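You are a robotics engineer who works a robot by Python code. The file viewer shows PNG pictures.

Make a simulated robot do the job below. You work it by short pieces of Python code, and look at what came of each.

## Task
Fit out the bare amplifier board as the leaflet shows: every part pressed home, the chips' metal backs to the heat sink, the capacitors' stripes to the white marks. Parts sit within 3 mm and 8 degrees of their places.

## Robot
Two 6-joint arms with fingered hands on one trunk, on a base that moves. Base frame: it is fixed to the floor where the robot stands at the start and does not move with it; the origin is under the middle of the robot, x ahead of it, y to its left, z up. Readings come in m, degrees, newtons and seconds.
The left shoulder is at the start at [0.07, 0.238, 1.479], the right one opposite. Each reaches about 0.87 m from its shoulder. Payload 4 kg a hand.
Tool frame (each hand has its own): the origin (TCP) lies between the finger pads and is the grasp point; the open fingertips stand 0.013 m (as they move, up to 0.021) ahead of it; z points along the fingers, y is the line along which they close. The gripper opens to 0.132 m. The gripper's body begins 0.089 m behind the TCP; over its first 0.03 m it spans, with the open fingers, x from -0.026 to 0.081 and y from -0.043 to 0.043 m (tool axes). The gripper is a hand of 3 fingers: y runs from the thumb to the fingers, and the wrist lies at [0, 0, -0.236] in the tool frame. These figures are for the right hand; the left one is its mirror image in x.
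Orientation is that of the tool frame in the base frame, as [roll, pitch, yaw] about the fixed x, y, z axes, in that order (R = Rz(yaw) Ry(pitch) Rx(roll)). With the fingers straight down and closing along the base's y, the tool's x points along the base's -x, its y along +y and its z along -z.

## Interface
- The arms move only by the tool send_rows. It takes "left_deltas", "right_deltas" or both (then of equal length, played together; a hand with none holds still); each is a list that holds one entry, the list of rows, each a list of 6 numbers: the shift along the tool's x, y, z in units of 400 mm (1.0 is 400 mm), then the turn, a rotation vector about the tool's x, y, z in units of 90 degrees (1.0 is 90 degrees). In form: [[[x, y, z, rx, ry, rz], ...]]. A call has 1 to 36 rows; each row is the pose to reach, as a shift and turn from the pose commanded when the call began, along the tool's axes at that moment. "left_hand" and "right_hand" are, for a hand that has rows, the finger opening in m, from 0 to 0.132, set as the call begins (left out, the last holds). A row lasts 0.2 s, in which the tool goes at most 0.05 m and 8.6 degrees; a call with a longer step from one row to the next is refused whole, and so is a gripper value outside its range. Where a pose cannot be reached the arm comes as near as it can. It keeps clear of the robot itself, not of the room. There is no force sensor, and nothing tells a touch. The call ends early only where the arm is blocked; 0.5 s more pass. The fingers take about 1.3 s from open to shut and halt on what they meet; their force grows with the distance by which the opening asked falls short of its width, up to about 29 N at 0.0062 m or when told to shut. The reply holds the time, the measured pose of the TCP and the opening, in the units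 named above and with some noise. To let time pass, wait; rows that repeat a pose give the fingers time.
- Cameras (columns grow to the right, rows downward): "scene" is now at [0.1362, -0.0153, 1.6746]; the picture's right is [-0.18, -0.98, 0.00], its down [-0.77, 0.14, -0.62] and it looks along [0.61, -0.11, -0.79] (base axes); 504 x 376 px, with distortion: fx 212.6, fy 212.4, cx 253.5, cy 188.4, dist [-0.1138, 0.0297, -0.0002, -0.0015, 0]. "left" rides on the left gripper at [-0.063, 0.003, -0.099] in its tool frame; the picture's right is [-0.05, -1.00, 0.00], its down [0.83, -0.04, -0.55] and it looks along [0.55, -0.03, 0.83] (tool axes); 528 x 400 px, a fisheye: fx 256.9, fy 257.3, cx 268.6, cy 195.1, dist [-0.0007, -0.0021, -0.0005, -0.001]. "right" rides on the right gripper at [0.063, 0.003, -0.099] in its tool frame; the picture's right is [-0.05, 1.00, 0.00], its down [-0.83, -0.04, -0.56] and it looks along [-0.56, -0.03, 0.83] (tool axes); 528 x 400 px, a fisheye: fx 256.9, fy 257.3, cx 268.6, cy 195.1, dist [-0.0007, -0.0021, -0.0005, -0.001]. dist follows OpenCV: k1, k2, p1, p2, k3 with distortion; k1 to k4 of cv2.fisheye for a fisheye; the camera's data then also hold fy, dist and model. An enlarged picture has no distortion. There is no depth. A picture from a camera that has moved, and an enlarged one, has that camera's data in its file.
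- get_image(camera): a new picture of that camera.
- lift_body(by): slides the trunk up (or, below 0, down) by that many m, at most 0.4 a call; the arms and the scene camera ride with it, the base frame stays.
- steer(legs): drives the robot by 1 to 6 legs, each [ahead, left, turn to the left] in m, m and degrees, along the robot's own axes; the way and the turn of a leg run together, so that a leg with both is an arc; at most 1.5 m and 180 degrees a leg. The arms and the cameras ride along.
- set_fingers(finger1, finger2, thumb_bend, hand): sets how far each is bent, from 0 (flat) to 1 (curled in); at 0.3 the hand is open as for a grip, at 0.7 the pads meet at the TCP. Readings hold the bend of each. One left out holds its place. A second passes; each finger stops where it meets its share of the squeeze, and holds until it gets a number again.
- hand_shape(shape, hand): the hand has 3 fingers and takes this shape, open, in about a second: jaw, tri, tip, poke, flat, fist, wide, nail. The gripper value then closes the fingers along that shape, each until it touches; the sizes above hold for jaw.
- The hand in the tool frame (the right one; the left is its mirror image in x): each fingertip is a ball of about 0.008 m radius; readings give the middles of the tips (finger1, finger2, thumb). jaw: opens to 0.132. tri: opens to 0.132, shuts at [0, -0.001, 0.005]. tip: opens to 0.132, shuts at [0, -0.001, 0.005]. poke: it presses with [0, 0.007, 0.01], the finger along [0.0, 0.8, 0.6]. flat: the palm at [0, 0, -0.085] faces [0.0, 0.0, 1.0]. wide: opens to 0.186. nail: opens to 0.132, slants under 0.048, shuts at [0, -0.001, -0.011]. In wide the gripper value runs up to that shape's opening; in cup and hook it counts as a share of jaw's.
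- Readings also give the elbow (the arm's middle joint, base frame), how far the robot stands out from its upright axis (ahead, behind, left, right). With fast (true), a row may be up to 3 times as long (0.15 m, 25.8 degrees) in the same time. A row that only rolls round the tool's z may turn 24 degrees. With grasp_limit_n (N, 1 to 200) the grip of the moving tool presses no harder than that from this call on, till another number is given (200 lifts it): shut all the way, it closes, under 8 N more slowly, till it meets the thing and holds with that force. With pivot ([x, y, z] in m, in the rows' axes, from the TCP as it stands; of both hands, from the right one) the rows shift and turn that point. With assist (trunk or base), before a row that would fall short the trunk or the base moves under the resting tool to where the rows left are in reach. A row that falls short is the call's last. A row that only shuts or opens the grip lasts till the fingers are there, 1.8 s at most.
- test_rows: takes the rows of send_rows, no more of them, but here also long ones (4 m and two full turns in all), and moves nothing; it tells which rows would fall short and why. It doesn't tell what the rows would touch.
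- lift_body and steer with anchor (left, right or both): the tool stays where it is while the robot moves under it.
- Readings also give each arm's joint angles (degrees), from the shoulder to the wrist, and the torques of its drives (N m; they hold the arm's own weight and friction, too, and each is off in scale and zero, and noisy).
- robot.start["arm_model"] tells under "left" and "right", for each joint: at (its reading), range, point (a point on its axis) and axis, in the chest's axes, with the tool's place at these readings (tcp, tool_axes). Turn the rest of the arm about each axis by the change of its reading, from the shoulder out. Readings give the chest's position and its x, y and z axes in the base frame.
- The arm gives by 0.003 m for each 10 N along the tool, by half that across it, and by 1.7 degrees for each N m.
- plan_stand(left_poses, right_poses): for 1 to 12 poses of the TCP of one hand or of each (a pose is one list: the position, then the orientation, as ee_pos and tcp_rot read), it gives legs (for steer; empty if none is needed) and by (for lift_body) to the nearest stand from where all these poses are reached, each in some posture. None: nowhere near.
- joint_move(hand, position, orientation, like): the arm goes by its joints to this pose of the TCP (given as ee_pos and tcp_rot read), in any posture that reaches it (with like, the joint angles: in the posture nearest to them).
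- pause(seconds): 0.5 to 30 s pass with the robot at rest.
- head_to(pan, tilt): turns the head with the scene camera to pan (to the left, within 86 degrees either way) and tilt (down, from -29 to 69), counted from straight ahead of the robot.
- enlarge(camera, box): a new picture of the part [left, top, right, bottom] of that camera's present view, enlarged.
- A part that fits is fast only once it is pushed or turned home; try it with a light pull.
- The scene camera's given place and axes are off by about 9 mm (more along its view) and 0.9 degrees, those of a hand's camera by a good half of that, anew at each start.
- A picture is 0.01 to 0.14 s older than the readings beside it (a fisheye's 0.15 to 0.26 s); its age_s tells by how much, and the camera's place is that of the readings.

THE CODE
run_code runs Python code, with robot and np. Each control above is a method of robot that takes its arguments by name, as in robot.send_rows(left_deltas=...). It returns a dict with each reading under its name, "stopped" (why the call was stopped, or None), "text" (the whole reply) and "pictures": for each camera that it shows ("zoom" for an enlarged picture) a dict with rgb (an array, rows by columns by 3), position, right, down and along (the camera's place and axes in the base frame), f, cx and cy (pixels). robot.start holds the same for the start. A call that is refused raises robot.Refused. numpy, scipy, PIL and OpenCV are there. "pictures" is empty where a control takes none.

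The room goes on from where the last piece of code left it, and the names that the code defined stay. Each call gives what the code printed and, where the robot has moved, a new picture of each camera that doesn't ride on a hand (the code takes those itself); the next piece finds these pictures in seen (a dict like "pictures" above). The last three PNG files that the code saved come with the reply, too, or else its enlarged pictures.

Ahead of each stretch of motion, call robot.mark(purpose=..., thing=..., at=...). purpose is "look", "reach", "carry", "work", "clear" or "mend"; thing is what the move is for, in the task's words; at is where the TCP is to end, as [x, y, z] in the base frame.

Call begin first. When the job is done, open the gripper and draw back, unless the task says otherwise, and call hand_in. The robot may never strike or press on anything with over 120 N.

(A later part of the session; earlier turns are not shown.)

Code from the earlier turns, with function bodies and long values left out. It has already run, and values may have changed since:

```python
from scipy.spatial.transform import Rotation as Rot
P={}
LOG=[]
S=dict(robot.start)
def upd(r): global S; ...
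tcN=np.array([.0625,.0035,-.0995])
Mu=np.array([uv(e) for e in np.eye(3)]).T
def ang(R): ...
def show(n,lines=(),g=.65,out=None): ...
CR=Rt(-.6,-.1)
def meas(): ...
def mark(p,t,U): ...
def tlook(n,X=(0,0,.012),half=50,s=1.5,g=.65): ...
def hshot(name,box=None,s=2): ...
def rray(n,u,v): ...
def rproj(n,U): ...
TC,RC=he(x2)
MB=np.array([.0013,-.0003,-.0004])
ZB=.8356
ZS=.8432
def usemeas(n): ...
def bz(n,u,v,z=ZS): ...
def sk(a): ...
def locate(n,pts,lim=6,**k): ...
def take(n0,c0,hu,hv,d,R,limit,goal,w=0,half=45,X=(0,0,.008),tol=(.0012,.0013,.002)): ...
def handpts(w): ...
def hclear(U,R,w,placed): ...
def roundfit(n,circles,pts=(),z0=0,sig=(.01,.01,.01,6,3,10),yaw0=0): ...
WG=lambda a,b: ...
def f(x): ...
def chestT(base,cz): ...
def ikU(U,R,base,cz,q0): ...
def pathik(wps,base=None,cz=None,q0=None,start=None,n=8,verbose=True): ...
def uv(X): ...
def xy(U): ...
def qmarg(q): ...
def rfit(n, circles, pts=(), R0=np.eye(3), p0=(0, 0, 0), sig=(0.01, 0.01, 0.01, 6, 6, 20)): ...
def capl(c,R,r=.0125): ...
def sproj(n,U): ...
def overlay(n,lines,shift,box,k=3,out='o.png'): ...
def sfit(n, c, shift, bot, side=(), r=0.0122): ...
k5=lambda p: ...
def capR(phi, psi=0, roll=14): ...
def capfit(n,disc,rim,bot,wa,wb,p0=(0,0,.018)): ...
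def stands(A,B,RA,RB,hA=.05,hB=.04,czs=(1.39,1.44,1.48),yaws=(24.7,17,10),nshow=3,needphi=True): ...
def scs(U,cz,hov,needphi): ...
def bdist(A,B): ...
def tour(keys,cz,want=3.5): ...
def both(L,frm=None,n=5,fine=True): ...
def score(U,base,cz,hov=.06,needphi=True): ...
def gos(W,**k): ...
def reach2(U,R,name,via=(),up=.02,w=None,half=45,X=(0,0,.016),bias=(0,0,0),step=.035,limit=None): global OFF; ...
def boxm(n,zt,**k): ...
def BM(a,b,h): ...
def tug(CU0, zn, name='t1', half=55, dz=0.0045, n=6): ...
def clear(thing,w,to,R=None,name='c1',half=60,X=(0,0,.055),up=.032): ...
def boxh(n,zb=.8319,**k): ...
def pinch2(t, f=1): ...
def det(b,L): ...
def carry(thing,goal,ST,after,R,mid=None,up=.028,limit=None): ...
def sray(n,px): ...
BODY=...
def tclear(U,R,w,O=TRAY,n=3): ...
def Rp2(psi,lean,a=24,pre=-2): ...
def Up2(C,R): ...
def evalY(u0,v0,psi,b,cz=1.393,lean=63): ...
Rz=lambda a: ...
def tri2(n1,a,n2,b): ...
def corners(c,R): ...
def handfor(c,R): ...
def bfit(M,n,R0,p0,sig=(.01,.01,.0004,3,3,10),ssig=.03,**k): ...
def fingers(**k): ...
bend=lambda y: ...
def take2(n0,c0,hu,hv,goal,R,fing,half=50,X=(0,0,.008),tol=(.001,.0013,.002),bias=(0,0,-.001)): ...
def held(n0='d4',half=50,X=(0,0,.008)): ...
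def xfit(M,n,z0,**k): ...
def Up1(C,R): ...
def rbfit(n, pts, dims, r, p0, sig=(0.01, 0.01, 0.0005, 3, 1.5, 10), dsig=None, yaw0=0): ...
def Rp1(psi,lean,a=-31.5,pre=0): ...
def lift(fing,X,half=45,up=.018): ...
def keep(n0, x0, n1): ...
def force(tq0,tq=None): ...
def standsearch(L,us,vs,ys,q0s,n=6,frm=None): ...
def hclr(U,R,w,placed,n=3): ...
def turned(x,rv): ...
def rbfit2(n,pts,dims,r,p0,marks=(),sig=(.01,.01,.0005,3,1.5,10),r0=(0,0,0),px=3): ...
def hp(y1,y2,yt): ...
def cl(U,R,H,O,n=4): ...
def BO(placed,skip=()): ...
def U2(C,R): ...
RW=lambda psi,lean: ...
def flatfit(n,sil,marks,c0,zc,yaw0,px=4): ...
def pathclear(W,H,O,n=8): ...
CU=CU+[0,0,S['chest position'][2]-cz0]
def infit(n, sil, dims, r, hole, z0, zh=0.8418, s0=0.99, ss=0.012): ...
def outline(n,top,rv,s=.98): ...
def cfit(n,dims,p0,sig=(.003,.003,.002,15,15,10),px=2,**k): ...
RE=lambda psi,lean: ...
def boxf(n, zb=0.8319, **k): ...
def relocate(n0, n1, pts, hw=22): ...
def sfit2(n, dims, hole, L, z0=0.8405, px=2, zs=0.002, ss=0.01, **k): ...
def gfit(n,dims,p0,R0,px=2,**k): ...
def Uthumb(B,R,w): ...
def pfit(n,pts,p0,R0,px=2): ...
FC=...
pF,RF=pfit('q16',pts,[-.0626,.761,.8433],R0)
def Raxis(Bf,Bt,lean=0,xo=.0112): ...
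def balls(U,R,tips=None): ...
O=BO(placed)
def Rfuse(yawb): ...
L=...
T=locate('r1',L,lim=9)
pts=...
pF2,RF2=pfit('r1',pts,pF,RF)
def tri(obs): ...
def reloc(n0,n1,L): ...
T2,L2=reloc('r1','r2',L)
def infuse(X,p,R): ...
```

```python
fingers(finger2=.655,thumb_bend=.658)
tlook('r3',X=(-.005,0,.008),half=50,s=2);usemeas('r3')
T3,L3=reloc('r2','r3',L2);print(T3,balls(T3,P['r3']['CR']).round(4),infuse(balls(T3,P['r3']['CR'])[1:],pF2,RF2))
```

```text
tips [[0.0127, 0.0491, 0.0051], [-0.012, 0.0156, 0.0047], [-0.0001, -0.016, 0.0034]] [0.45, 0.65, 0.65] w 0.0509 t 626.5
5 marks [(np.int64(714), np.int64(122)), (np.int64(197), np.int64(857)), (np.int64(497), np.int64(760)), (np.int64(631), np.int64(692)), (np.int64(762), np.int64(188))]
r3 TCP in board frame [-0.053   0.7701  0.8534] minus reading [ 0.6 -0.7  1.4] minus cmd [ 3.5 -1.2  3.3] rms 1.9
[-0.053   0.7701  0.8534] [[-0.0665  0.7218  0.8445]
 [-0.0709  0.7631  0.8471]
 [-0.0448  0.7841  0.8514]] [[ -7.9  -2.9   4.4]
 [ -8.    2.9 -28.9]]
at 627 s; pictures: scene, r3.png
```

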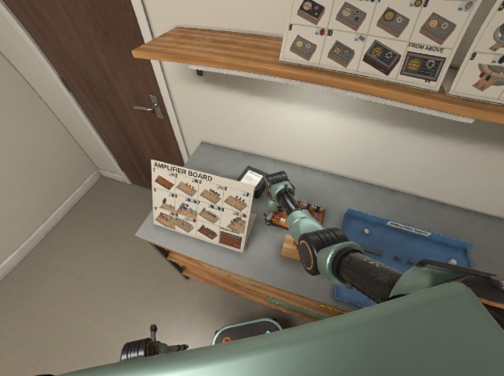

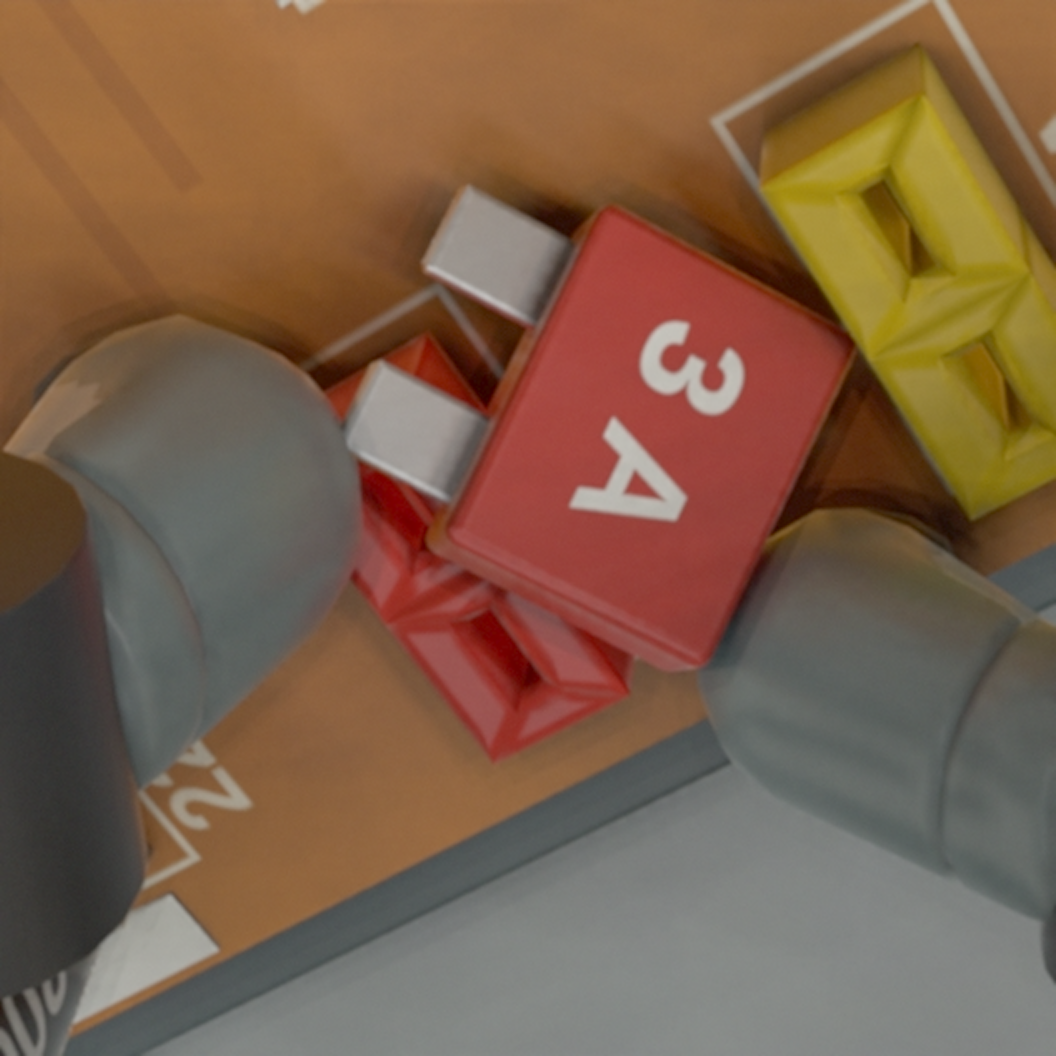

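```python
tlook('r3b',X=(-.005,0,.008),half=50,s=2);usemeas('r3b');T3,L3=reloc('r3','r3b',L3)
pts=[(FC['lb'],(610,203)),(FC['nb'],(858,342)),(FC['fb'],(706,666)),(FC['ff'],(672,672)),(FC['mb'],(446,536)),(FC['mf'],(422,546)),(FC['Lo'],(345,438)),(FC['Li'],(378,361)),(FC['Ri'],(423,269)),(FC['Ro'],(466,184))]
pF3,RF3=pfit('r3',pts,pF2,RF2)
for k,v in FC.items(): X=pF3+RF3.apply(v);print(k,X.round(4),rproj('r3',X-P['r3']['T']).round(0))
b=balls(P['r3']['T'],P['r3']['CR']);print(infuse(b[1:],pF3,RF3),rproj('r3',b-P['r3']['T']).round(0))
```

```text
5 marks [(np.int64(716), np.int64(122)), (np.int64(199), np.int64(856)), (np.int64(499), np.int64(759)), (np.int64(633), np.int64(691)), (np.int64(764), np.int64(187))]
r3b TCP in board frame [-0.0529  0.7702  0.8536] minus reading [ 0.7 -0.6  1.5] minus cmd [ 3.5 -1.1  3.5] rms 2.0
r3 rms px 4.1 top [-0.0622  0.7624  0.8437]
 width [ 0.36 -0.69 -0.63] thick [ 0.3  -0.55  0.78] up [-0.88 -0.47  0.01]
nb [-0.0578  0.7541  0.8404] [[858. 342.]]
nf [-0.0598  0.7578  0.8352] [[817. 364.]]
fb [-0.0646  0.7669  0.8521] [[705. 665.]]
ff [-0.0666  0.7706  0.8469] [[670. 672.]]
lb [-0.045   0.7609  0.8403] [[612. 204.]]
lf [-0.0471  0.7646  0.8351] [[581. 233.]]
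mb [-0.0518  0.7737  0.852 ] [[450. 531.]]
mf [-0.0538  0.7774  0.8468] [[427. 545.]]
Lo [-0.0463  0.7776  0.8483] [[334. 448.]]
Li [-0.0444  0.7741  0.845 ] [[380. 357.]]
Ri [-0.0426  0.7706  0.8419] [[423. 271.]]
Ro [-0.0407  0.767   0.8386] [[468. 182.]]
[[ -5.8  -0.3   7.3]
 [-13.5  -0.7 -25.6]] [[1553.  197.]
 [ 835.  672.]
 [ 202.  512.]]
at 627 s; pictures: r3b.png
```

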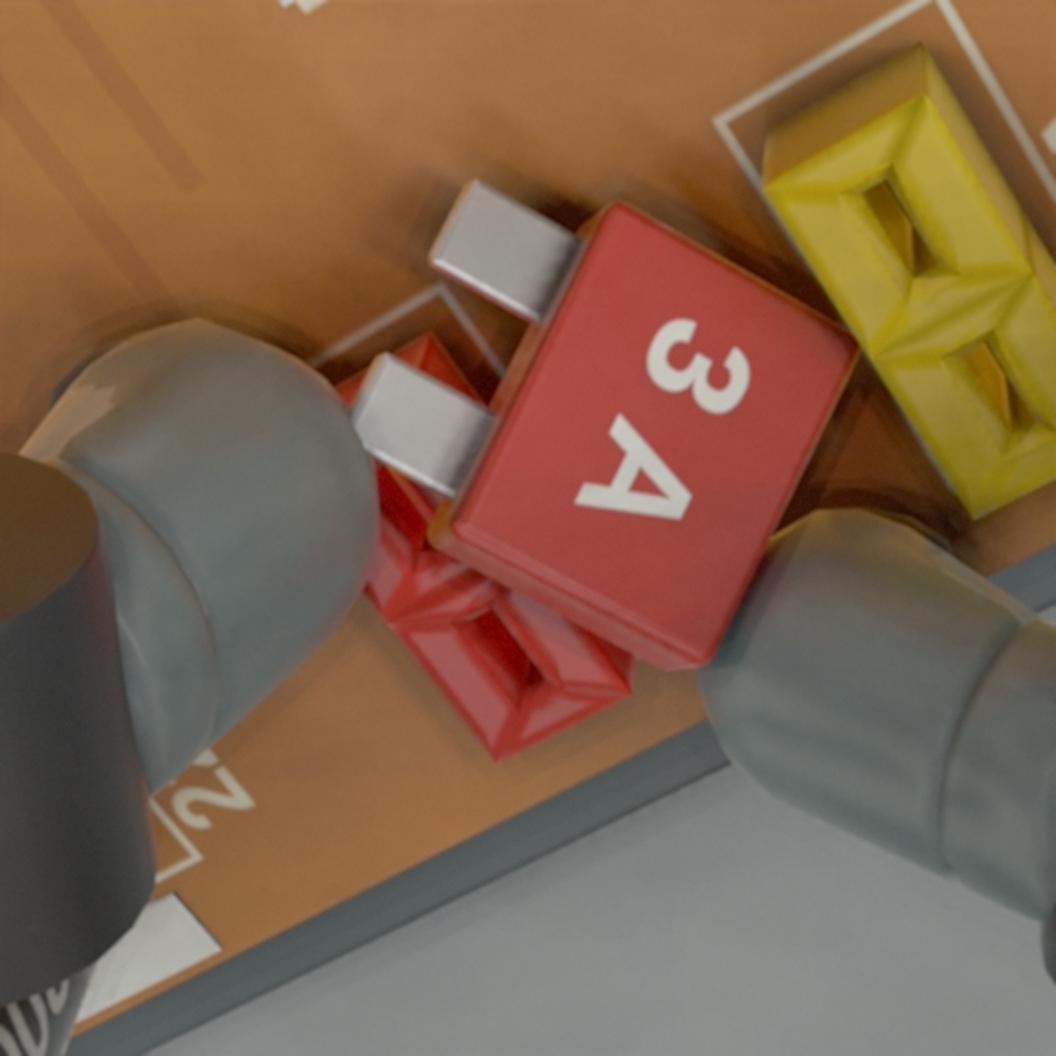

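```python
pts=[(FC['lb'],(619,200)),(FC['nb'],(861,342)),(FC['fb'],(706,666)),(FC['ff'],(672,672)),(FC['mb'],(451,529)),(FC['mf'],(425,544)),(FC['Li'],(386,351)),(FC['Ri'],(431,262)),(FC['Ro'],(474,178))]
pF3,RF3=pfit('r3b',pts,pF3,RF3)
for k,v in FC.items(): X=pF3+RF3.apply(v);print(k,X.round(4),rproj('r3b',X-P['r3b']['T']).round(0))
grip_now=robot.get_image(camera='right');print(grip_now.get('right_fingertips'))
B2=pF3+RF3.apply([-.0056,0,.0075]);BT=pF3+RF3.apply([-.0056,0,-.0212-.0082]);print(B2,BT)
Rk=Raxis(B2,BT,lean=0,xo=.0118)
Uk=B2-Mu@Rk@np.array([-.012,.0156+.0,.0047]);print(Uk,ang(Rk))
for yt in(-.0225,-.0195):
    tp=[[.0127,.0491,.0051],[-.012,.0156,.0047],[-.0005,yt,.0033]];b=balls(Uk,Rk,tp);print(b.round(4),infuse(b[1:],pF3,RF3))
H=np.vstack([hp(.049,.0156,-.0235),BODY]);print(cl(Uk,Rk,H,O,8))
print(P['r3b']['T'],CU,ang(CR),ang(P['r3b']['CR']))
```

```text
r3b rms px 1.9 top [-0.062   0.7621  0.8444]
 width [ 0.35 -0.69 -0.63] thick [ 0.29 -0.56  0.78] up [-0.89 -0.46  0.01]
nb [-0.0577  0.7538  0.8412] [[864. 343.]]
nf [-0.0597  0.7575  0.836 ] [[821. 365.]]
fb [-0.0642  0.7667  0.8529] [[706. 665.]]
ff [-0.0662  0.7704  0.8477] [[670. 672.]]
lb [-0.0448  0.7604  0.8411] [[619. 201.]]
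lf [-0.0468  0.7642  0.8359] [[587. 230.]]
mb [-0.0513  0.7733  0.8528] [[452. 527.]]
mf [-0.0533  0.7771  0.8476] [[427. 541.]]
Lo [-0.0458  0.7771  0.8491] [[336. 442.]]
Li [-0.044   0.7735  0.8459] [[383. 352.]]
Ri [-0.0422  0.7701  0.8427] [[428. 266.]]
Ro [-0.0404  0.7665  0.8394] [[474. 177.]]
None
[-0.0706  0.7626  0.848 ] [-0.0378  0.7794  0.8477]
psi -62.9 pitch -0.4 a 18.6 D 36.9
[-0.0511  0.7654  0.8526] [-44.2027  -0.3337   0.2876]
[[-0.0762  0.7213  0.8478]
 [-0.0706  0.7626  0.848 ]
 [-0.0358  0.7819  0.8491]] [[ -5.6   0.    7.5]
 [ -7.5   0.3 -32.3]]
[[-0.0762  0.7213  0.8478]
 [-0.0706  0.7626  0.848 ]
 [-0.0379  0.7797  0.8491]] [[ -5.6   0.    7.5]
 [ -6.7   0.9 -29.4]]
A1:2.9#42 board:4.4#0 A3:5.2#0 RL:6.8#6 O1:8.2#0 C2:14.4#6 F1:34.6#10 O2:38.5#2
[-0.0529  0.7702  0.8536] [-0.0564  0.7712  0.8501] [-30.4526   4.3717  -2.8362] [-30.5134   4.3366  -2.8904]
at 627 s; pictures: none, as the robot has not moved
```

```python
pF3=pF3+[0,0,-.0004]
B2=pF3+RF3.apply([-.0056,0,.0075]);BT=pF3+RF3.apply([-.0048,-.0006,-.0212-.0082])
Rk=Raxis(B2,BT,lean=0,xo=.0118);upv=RF3.apply([0,0,1])
Uk=B2-Mu@Rk@np.array([-.012,.0156,.0047])
OFF=P['r3b']['T']-CU
fingers(thumb_bend=.585)
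gos([(Uk-OFF+upv*.0022,Rk)],n=5,hold=2)
tlook('r4',X=(-.005,0,.008),half=50,s=2);usemeas('r4');print(S['right_fingertips'],meas()[0]+MB,CU+OFF)
```

```text
psi -63.2 pitch -1.9 a 18.6 D 36.9
tips [[0.0127, 0.0491, 0.0051], [-0.012, 0.0156, 0.0047], [-0.0001, -0.0263, 0.0046]] [0.45, 0.65, 0.59] w 0.0619 t 627.8
cmd [-0.0565  0.7654  0.8482] meas-cmd mm [ 1.7 -0.9  4.4] ang [-45.08  -1.24   1.35] w 0.0634 q [31.4, -2.5, 0.0, 44.6, -0.5, -75.6, -103.5] t 629.3
[[0.0127, 0.0491, 0.0051], [-0.012, 0.0156, 0.0047], [-0.0003, -0.0275, 0.0042]] [-0.0535  0.7642  0.8522] [-0.0529  0.7643  0.8517]
at 629 s; pictures: scene, r4.png
```

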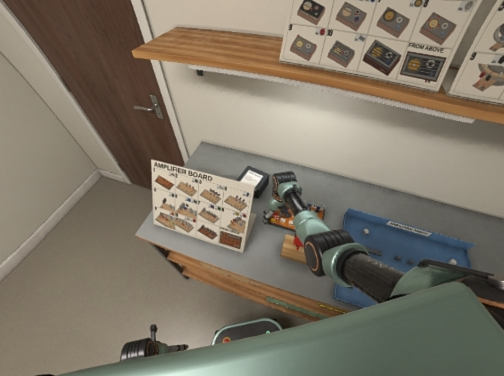

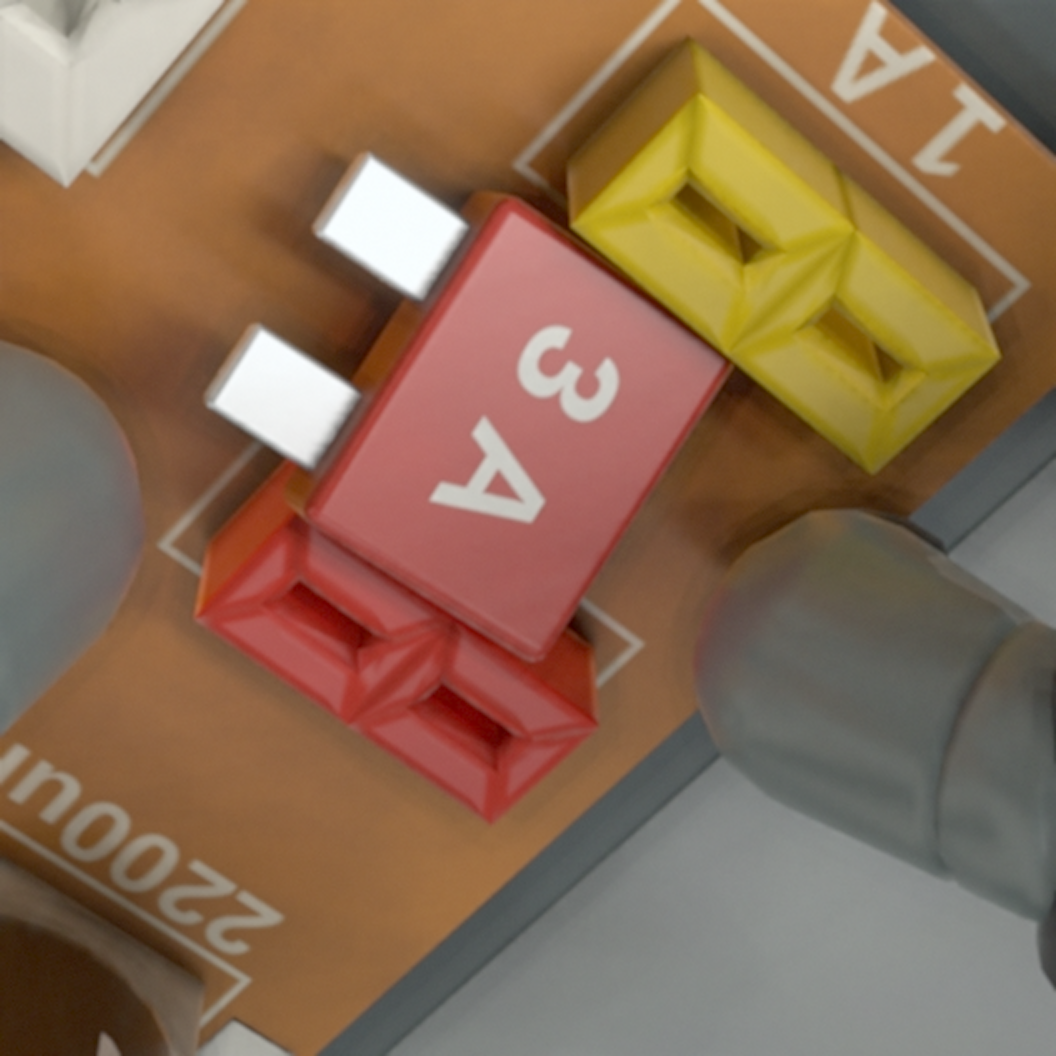

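```python
L4=[((-.0455,.7851,ZB),(163,545)),((-.0703,.7726,ZB),(640,645)),((-.0454,.7552,ZB),(517,166)),((-.0701,.7421,ZB),(1026,286)),((-.0689,.807,ZB),(247,981)),((-.0473,.7837,ZS),(196,618)),((-.0684,.7836,ZS),(491,824)),((-.0684,.7745,ZS),(598,722)),((-.0472,.7535,ZS),(571,228)),((-.0683,.7534,ZS),(874,475)),((-.0683,.7443,ZS),(1000,358))]
T4=locate('r4',L4,lim=9);P['r4']['T']=T4
pts=[(FC['lb'],(512,196)),(FC['lf'],(473,191)),(FC['fb'],(540,663)),(FC['mb'],(302,515)),(FC['mf'],(281,501)),(FC['Lo'],(206,401)),(FC['Li'],(252,323)),(FC['Ri'],(315,231)),(FC['Ro'],(364,152))]
pF4,RF4=pfit('r4',pts,pF3,RF3)
for k,v in FC.items(): X=pF4+RF4.apply(v);print(k,X.round(4),rproj('r4',X-T4).round(0))
b=balls(T4,P['r4']['CR']);print(b.round(4),infuse(b[1:],pF4,RF4))
tlook('r4b',X=(-.005,0,.008),half=50,s=2)
```

```text
r4 TCP in board frame [-0.053   0.7637  0.8529] minus reading [ 0.5 -0.4  0.7] minus cmd [ 3.4 -1.7  4.7] rms 2.2
r4 rms px 3.7 top [-0.0597  0.7635  0.8428]
 width [ 0.06 -0.89 -0.45] thick [ 0.05 -0.45  0.89] up [-1.   -0.07  0.02]
nb [-0.059   0.7538  0.8416] [[735. 358.]]
nf [-0.0593  0.7568  0.8356] [[691. 349.]]
fb [-0.0601  0.7703  0.85  ] [[539. 663.]]
ff [-0.0604  0.7733  0.844 ] [[505. 640.]]
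lb [-0.0445  0.7548  0.8414] [[510. 197.]]
lf [-0.0448  0.7579  0.8354] [[475. 195.]]
mb [-0.0456  0.7714  0.8498] [[307. 514.]]
mf [-0.0459  0.7744  0.8438] [[281. 497.]]
Lo [-0.039  0.772  0.846] [[200. 407.]]
Li [-0.0387  0.7674  0.8436] [[256. 319.]]
Ri [-0.0384  0.7629  0.8414] [[310. 234.]]
Ro [-0.0381  0.7583  0.839 ] [[367. 146.]]
[[-0.079   0.72    0.849 ]
 [-0.0727  0.7612  0.8488]
 [-0.0339  0.7833  0.848 ]] [[ -1.4   5.8  13.2]
 [-18.4  -3.1 -27.1]]
at 629 s; pictures: r4b.png
```

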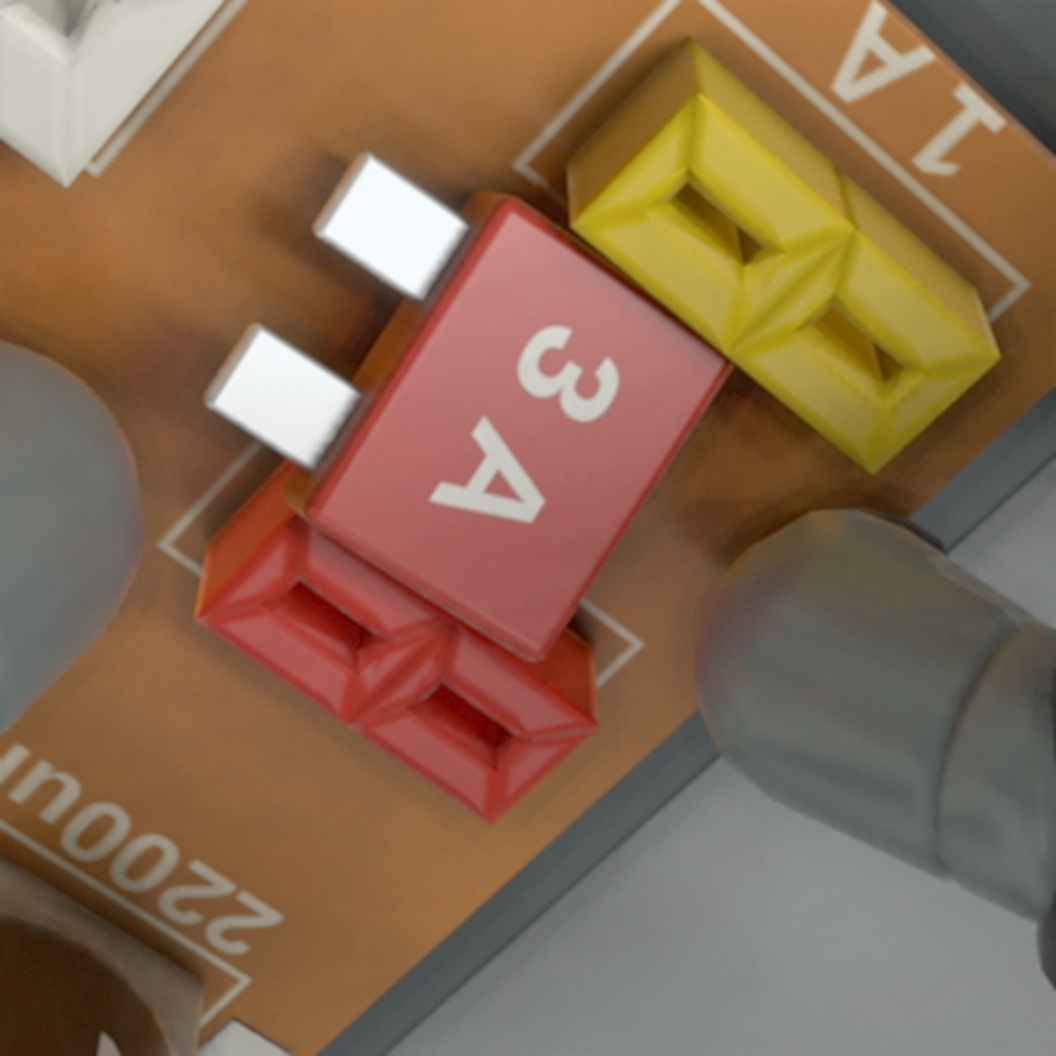

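```python
B2=np.array([-.0674,.7650,.8455]);BT=np.array([-.0313,.7748,.8478])
def Rfit2(Bf,Bt,tf,lean=0,xt=-.0003,zt=.0038):
    # pose that puts finger2's tip tf (tool frame) on Bf and the thumb on Bt
    d=Bt-Bf;D=np.linalg.norm(d);tf=np.array(tf);yt=tf[1]-np.sqrt(D**2-(xt-tf[0])**2-(zt-tf[2])**2);tt=np.array([xt,yt,zt])
    a=(tt-tf)/D;b=d/D
    def fr(p,z): z=z-p*(z@p);z/=np.linalg.norm(z);return np.c_[p,np.cross(z,p),z]
    Rw=Rot.from_rotvec(b*np.radians(lean)).as_matrix()@fr(b,np.array([0,0,-1.]))@fr(a,np.array([0,0,1.])).T
    return Bf-Rw@tf,Mu.T@Rw,yt
Uk,Rk,yt=Rfit2(B2,BT,(-.012,.0136,.0047));print(Uk,ang(Rk),yt)
O['O1']=((-.0276,.7537,.8),(-.0074,.768,.8432))
for y2,ytt in((.0156,-.0275),(.0136,yt)):
    b=balls(Uk,Rk,[[.0127,.0491,.0051],[-.012,y2,.0047],[-.0003,ytt,.004]]);print(b.round(4),infuse(b[1:],pF4,RF4));print(cl(Uk,Rk,np.vstack([hp(.049,y2,ytt),BODY]),O,6))
OFF=T4-CU
dR=Rot.from_matrix(P['r4']['CR']@CR.T).as_rotvec();print(np.degrees(Mu@dR))
gos([(Uk-OFF+[0,0,.0004],Rot.from_rotvec(-dR*.5).as_matrix()@Rk)],n=5,hold=2)
tlook('r5',X=(-.005,0,.008),half=50,s=2);usemeas('r5');print(S['right_fingertips'],meas()[0]+MB,CU+OFF)
```

```text
[-0.0496  0.7624  0.8508] [-56.6085   1.5364  -1.6192] -0.021992695879913343
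[[-0.0834  0.7249  0.8441]
 [-0.0691  0.7639  0.8454]
 [-0.0267  0.7778  0.8478]] [[ -2.    1.7   9.4]
 [-13.   -0.4 -33.9]]
board:2.0#42 O1:2.2#0 A1:2.9#43 A3:3.3#42 RL:12.8#6 C2:24.9#2
[[-0.0834  0.7249  0.8441]
 [-0.0674  0.765   0.8455]
 [-0.0313  0.7748  0.8476]] [[ -3.    1.4   7.6]
 [-10.5   0.5 -29.1]]
O1:0.2#0 board:2.1#42 A3:2.2#42 A1:3.6#43 RL:15.6#6 C2:24.3#6
[ 0.248  -0.0588 -0.4958]
cmd [-0.0531  0.7641  0.8465] meas-cmd mm [0.9 0.2 3.2] ang [-56.64   1.54  -1.78] w 0.0634 q [32.5, -3.9, 0.0, 42.2, -5.6, -75.5, -89.8] t 631.1
[[0.0127, 0.0491, 0.0051], [-0.012, 0.0156, 0.0047], [-0.0003, -0.0275, 0.0042]] [-0.0509  0.764   0.8493] [-0.0496  0.7624  0.8512]
at 631 s; pictures: scene, r5.png
```

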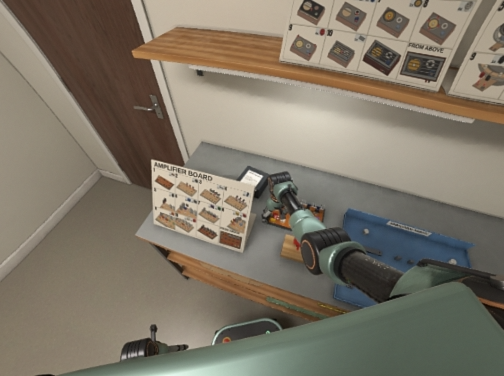

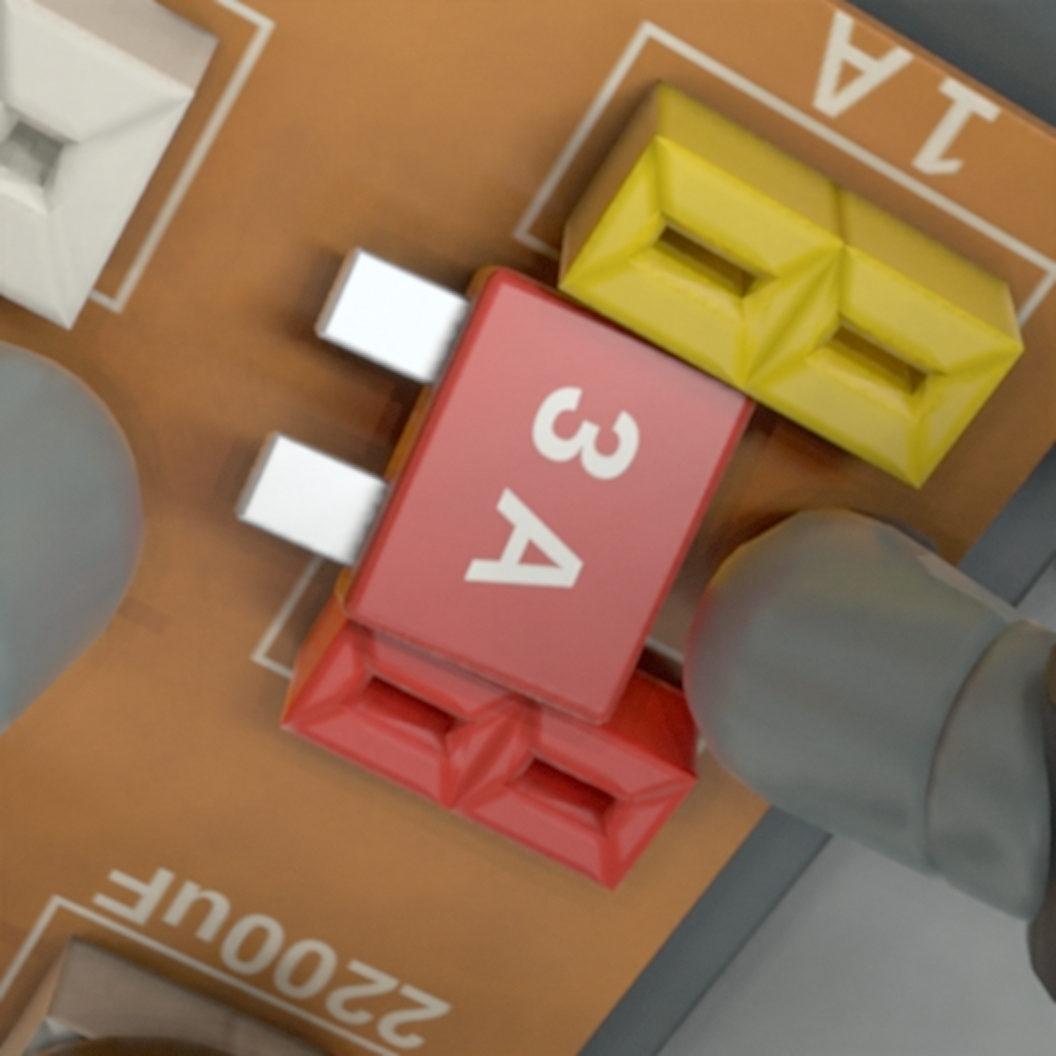

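```python
L5=[((-.0455,.7851,ZB),(256,657)),((-.0454,.7552,ZB),(518,235)),((-.0455,.7423,ZB),(647,26)),((-.0429,.8073,ZB),(55,900)),((-.0293,.7697,ZB),(117,307)),((-.0293,.752,ZB),(270,23)),((-.0473,.7837,ZS),(281,724)),((-.0684,.7836,ZS),(612,891)),((-.0684,.7745,ZS),(698,776)),((-.0472,.7535,ZS),(558,289)),((-.0683,.7534,ZS),(918,489)),((-.0683,.7443,ZS),(1023,349))]
T5=locate('r5',L5,lim=9);P['r5']['T']=T5
pts=[(FC['lb'],(496,268)),(FC['lf'],(477,266)),(FC['fb'],(604,725)),(FC['mb'],(344,613)),(FC['mf'],(332,595)),(FC['Lo'],(236,513)),(FC['Li'],(274,431)),(FC['Ri'],(316,330)),(FC['Ro'],(356,248))]
pF5,RF5=pfit('r5',pts,pF4,RF4)
for k,v in FC.items(): X=pF5+RF5.apply(v);print(k,X.round(4),rproj('r5',X-T5).round(0))
for y2,ytt in((.0156,-.0275),(.0136,-.022),(.0126,-.021)):
    b=balls(T5,P['r5']['CR'],[[.0127,.0491,.0051],[-.012,y2,.0047],[-.0003,ytt,.004]]);print(b.round(4),infuse(b[1:],pF5,RF5),rproj('r5',b[1:]-T5).round(0))
print(bz('r5',68,329),bz('r5',193,92))
```

```text
r5 TCP in board frame [-0.0507  0.7624  0.8507] minus reading [ 0.1 -1.6  1.4] minus cmd [ 2.3 -1.7  4.2] rms 1.5
r5 rms px 3.5 top [-0.0597  0.7639  0.8419]
 width [ 0.07 -0.9  -0.44] thick [ 0.02 -0.44  0.9 ] up [-1.   -0.07 -0.01]
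nb [-0.0591  0.7541  0.8408] [[755. 391.]]
nf [-0.0592  0.7571  0.8348] [[724. 385.]]
fb [-0.0603  0.7708  0.849 ] [[603. 722.]]
ff [-0.0604  0.7738  0.843 ] [[579. 701.]]
lb [-0.0446  0.7551  0.841 ] [[499. 269.]]
lf [-0.0447  0.7581  0.835 ] [[480. 269.]]
mb [-0.0458  0.7718  0.8492] [[345. 610.]]
mf [-0.0459  0.7747  0.8432] [[334. 593.]]
Lo [-0.0391  0.7723  0.8456] [[232. 520.]]
Li [-0.0387  0.7676  0.8433] [[274. 427.]]
Ri [-0.0384  0.7631  0.8411] [[314. 336.]]
Ro [-0.0381  0.7585  0.8388] [[356. 242.]]
[[-0.0845  0.7248  0.8439]
 [-0.0702  0.7639  0.8452]
 [-0.0278  0.7778  0.8477]] [[ -2.1   2.8  10.4]
 [-12.8  -0.3 -32.8]] [[835. 672.]
 [-25. 519.]]
[[-0.0845  0.7248  0.8439]
 [-0.0685  0.765   0.8453]
 [-0.0324  0.7748  0.8475]] [[ -3.    2.4   8.6]
 [-10.3   0.7 -28.1]] [[797. 674.]
 [ 85. 514.]]
[[-0.0845  0.7248  0.8439]
 [-0.0677  0.7655  0.8453]
 [-0.0332  0.7742  0.8474]] [[ -3.4   2.2   7.8]
 [ -9.9   0.9 -27.2]] [[778. 675.]
 [104. 514.]]
[-0.0275  0.7682] [-0.0275  0.7539]
at 631 s; pictures: none, as the robot has not moved
```

```python
fingers(finger2=.671,thumb_bend=.624)
tlook('r6',X=(-.005,0,.008),half=50,s=2);usemeas('r6')
T6,L6=reloc('r5','r6',L5);print(T6,balls(T6,P['r6']['CR']).round(4),infuse(balls(T6,P['r6']['CR'])[1:],pF5,RF5))
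```

```text
tips [[0.0127, 0.0491, 0.0051], [-0.012, 0.0156, 0.0047], [0.0004, -0.0226, 0.0038]] [0.45, 0.65, 0.61] w 0.0581 t 632.0
9 marks [(np.int64(262), np.int64(657)), (np.int64(524), np.int64(235)), (np.int64(61), np.int64(900)), (np.int64(123), np.int64(307)), (np.int64(287), np.int64(724)), (np.int64(618), np.int64(891)), (np.int64(704), np.int64(776)), (np.int64(565), np.int64(289)), (np.int64(924), np.int64(489))]
r6 TCP in board frame [-0.0504  0.7625  0.8507] minus reading [ 0.3 -1.5  1.8] minus cmd [ 2.6 -1.6  4.2] rms 1.2
[-0.0504  0.7625  0.8507] [[-0.0843  0.725   0.844 ]
 [-0.0699  0.764   0.8453]
 [-0.0312  0.7747  0.8477]] [[ -2.2   2.8  10.1]
 [-10.3   1.  -29.2]]
at 632 s; pictures: scene, r6.png
```

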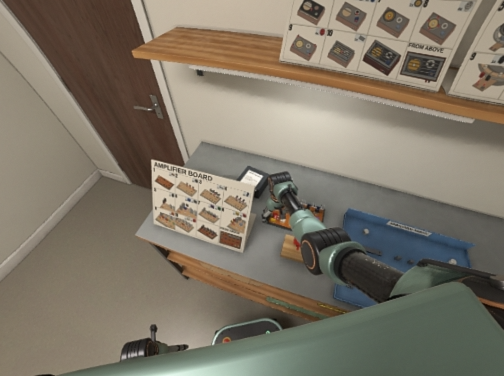

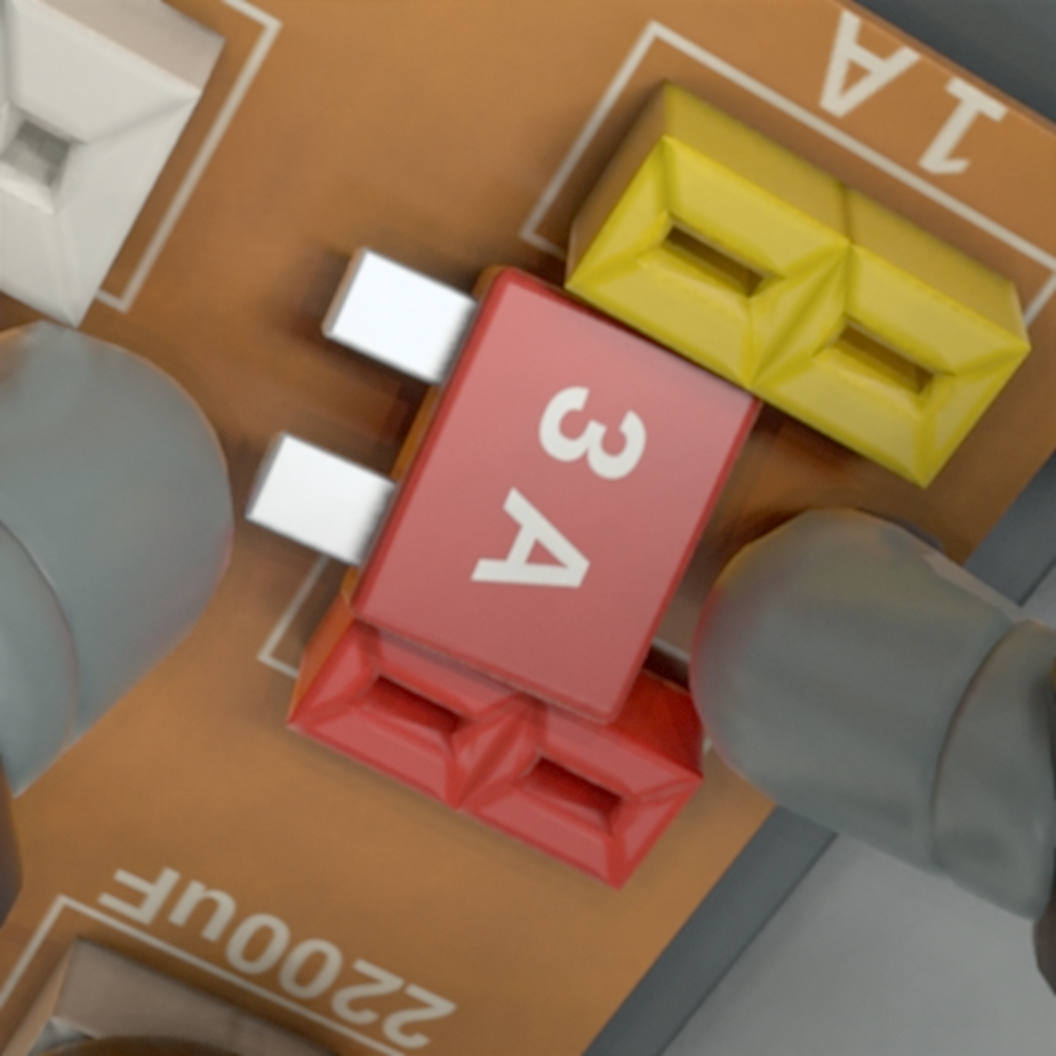

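```python
upd(robot.pause(seconds=.5));print(S['right_fingertips'],S['right_bend'],S['right_joint torques'],S['right_ee_pos'])
for l in LOG[-8:]: print(l['clock'],l['right_fingertips'][1:],l['right_joint torques'],uv(l['right_ee_pos']).round(4))
tlook('r7',X=(-.005,0,.008),half=50,s=2);usemeas('r7')
hshot('w2',s=2);show('w2')
```

```text
[[0.0127, 0.0491, 0.0051], [-0.012, 0.0156, 0.0047], [0.0004, -0.0226, 0.0038]] [0.45, 0.65, 0.62] [10.05, -1.79, 0.19, 4.65, 0.15, -0.3, 0.04] [0.7254, 0.2485, 0.8494]
624.2 [[-0.0117, 0.0224, 0.0043], [-0.0009, -0.0214, 0.003]] [11.07, -0.75, 0.22, 5.17, -0.02, 0.0, 0.08] [-0.0557  0.7692  0.8602]
625.2 [[-0.0117, 0.0224, 0.0043], [-0.0009, -0.0214, 0.003]] [10.78, -1.49, 0.27, 5.27, -0.02, -0.09, 0.05] [-0.0556  0.7713  0.8525]
626.5 [[-0.012, 0.0156, 0.0047], [-0.0001, -0.016, 0.0034]] [10.23, -1.98, 0.3, 5.01, 0.28, -0.22, 0.04] [-0.055   0.7715  0.8526]
627.8 [[-0.012, 0.0156, 0.0047], [-0.0001, -0.0263, 0.0046]] [10.99, -0.72, 0.26, 5.34, -0.03, -0.06, 0.04] [-0.0554  0.771   0.8523]
629.3 [[-0.012, 0.0156, 0.0047], [-0.0003, -0.0275, 0.0042]] [10.54, -1.02, 0.18, 5.17, 0.05, 0.05, 0.04] [-0.0553  0.7642  0.8526]
631.1 [[-0.012, 0.0156, 0.0047], [-0.0003, -0.0275, 0.0042]] [9.58, -0.42, 0.28, 5.01, 0.14, -0.14, 0.0] [-0.0525  0.7651  0.8499]
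632.0 [[-0.012, 0.0156, 0.0047], [0.0004, -0.0226, 0.0038]] [10.19, -1.1, 0.23, 4.45, 0.09, -0.23, 0.06] [-0.0523  0.7651  0.8495]
632.5 [[-0.012, 0.0156, 0.0047], [0.0004, -0.0226, 0.0038]] [10.05, -1.79, 0.19, 4.65, 0.15, -0.3, 0.04] [-0.0523  0.765   0.8494]
at 633 s; pictures: scene, r7.png, w2.png
```

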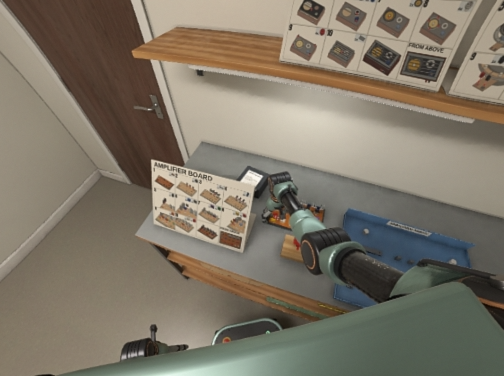

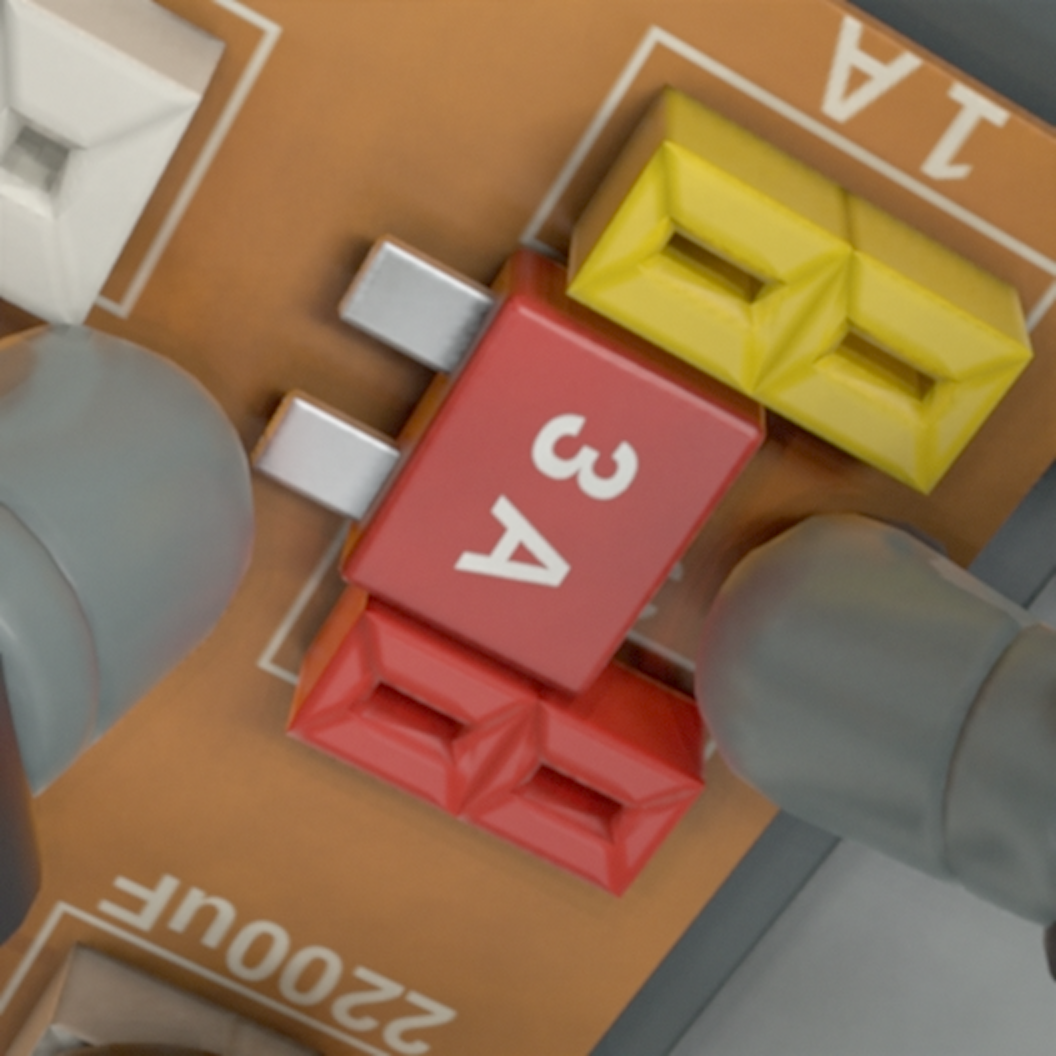

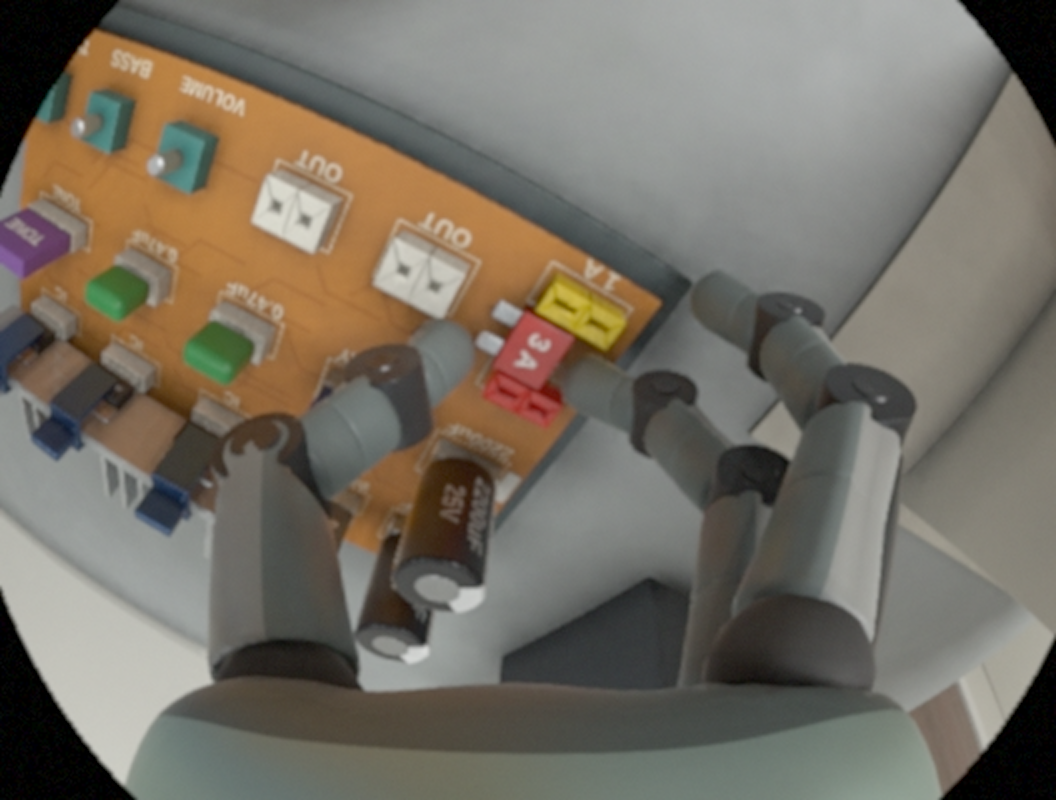

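```python
T7,L7=reloc('r6','r7',L6)
pts=[(FC['lb'],(515,296)),(FC['nb'],(767,430)),(FC['fb'],(578,698)),(FC['mb'],(339,577)),(FC['Lo'],(253,468)),(FC['Li'],(289,391)),(FC['Ri'],(339,314)),(FC['Ro'],(381,236))]
pF7,RF7=pfit('r7',pts,[-.0597,.7645,.839],Rfuse(0))
for k,v in FC.items(): X=pF7+RF7.apply(v);print(k,X.round(4),rproj('r7',X-T7).round(0))
for k,px in pts: print(k,bz('r7',*px,z=ZB+.00335+k[1]).round(4))
print(balls(T7,P['r7']['CR']).round(4))
# board edges
for px in [(1056,125),(835,0),(1056,460),(970,565),(775,815),(590,1056)]: print(px,bz('r7',*px,z=ZB).round(4))
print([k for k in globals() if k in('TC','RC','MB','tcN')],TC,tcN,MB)
```

```text
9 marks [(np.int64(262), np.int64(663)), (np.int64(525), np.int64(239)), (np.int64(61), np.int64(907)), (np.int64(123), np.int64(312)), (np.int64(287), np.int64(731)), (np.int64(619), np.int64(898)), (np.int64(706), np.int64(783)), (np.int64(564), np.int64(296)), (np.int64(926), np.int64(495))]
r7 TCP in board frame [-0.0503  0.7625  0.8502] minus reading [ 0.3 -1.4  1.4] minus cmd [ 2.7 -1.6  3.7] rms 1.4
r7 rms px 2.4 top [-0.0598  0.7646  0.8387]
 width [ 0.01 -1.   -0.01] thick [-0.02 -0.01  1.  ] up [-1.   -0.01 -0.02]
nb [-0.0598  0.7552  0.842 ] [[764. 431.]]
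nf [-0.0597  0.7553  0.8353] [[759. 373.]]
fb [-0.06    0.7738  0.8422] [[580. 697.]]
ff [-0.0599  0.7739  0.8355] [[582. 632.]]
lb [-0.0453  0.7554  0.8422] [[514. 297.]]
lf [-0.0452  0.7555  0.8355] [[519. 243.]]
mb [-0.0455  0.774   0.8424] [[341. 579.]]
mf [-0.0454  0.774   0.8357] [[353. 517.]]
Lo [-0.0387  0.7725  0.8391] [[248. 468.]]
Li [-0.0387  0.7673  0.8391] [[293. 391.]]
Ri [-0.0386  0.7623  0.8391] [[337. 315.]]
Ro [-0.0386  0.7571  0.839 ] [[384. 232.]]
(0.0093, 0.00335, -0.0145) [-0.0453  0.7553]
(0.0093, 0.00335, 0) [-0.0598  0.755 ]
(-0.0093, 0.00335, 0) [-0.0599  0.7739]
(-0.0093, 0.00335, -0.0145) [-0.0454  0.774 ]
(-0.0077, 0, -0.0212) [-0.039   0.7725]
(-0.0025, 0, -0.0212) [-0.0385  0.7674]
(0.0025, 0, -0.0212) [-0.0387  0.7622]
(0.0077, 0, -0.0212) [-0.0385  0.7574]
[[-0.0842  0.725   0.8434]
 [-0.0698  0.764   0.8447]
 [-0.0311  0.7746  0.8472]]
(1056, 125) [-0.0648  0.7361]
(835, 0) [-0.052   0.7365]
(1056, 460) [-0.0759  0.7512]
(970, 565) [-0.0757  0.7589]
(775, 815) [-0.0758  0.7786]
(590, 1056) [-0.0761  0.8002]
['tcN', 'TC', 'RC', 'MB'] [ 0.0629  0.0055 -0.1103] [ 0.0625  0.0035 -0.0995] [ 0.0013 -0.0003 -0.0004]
at 633 s; pictures: none, as the robot has not moved
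```

```python
mark('mend','red fuse',T7+[.0103,-.001,.002])
fingers(thumb_bend=.575)
C0=CU.copy()
gos([C0+[0,-.0005,.0026],C0+[.0092,-.0011,.0026]],n=7,hold=2,blend=.001)
tlook('r8',X=(-.005,0,.008),half=50,s=2);usemeas('r8');print(S['right_fingertips'],S['right_joint torques'])
T8,L8=reloc('r7','r8',L7);print(balls(T8,P['r8']['CR']).round(4))
```

```text
tips [[0.0127, 0.0491, 0.0051], [-0.012, 0.0156, 0.0047], [0.0003, -0.0303, 0.0038]] [0.45, 0.65, 0.57] w 0.065 t 633.6
cmd [-0.0439  0.763   0.8491] meas-cmd mm [ 0.5 -1.2  3.9] ang [-56.63   1.52  -1.82] w 0.0659 q [30.2, -3.3, 0.0, 46.6, -5.1, -77.6, -90.5] t 635.5
[[0.0127, 0.0491, 0.0051], [-0.0118, 0.018, 0.0051], [0.0001, -0.0309, 0.0037]] [10.11, -0.64, 0.3, 5.14, 0.06, -0.3, 0.04]
7 marks [(np.int64(392), np.int64(733)), (np.int64(658), np.int64(332)), (np.int64(188), np.int64(965)), (np.int64(421), np.int64(802)), (np.int64(737), np.int64(961)), (np.int64(822), np.int64(851)), (np.int64(701), np.int64(392))]
r8 TCP in board frame [-0.0412  0.7605  0.8528] minus reading [ 0.8 -1.   0.3] minus cmd [ 2.6 -2.5  3.7] rms 1.5
[[-0.075   0.723   0.8461]
 [-0.0625  0.7605  0.8469]
 [-0.0152  0.7775  0.8503]]
at 636 s; pictures: scene, r8.png
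```

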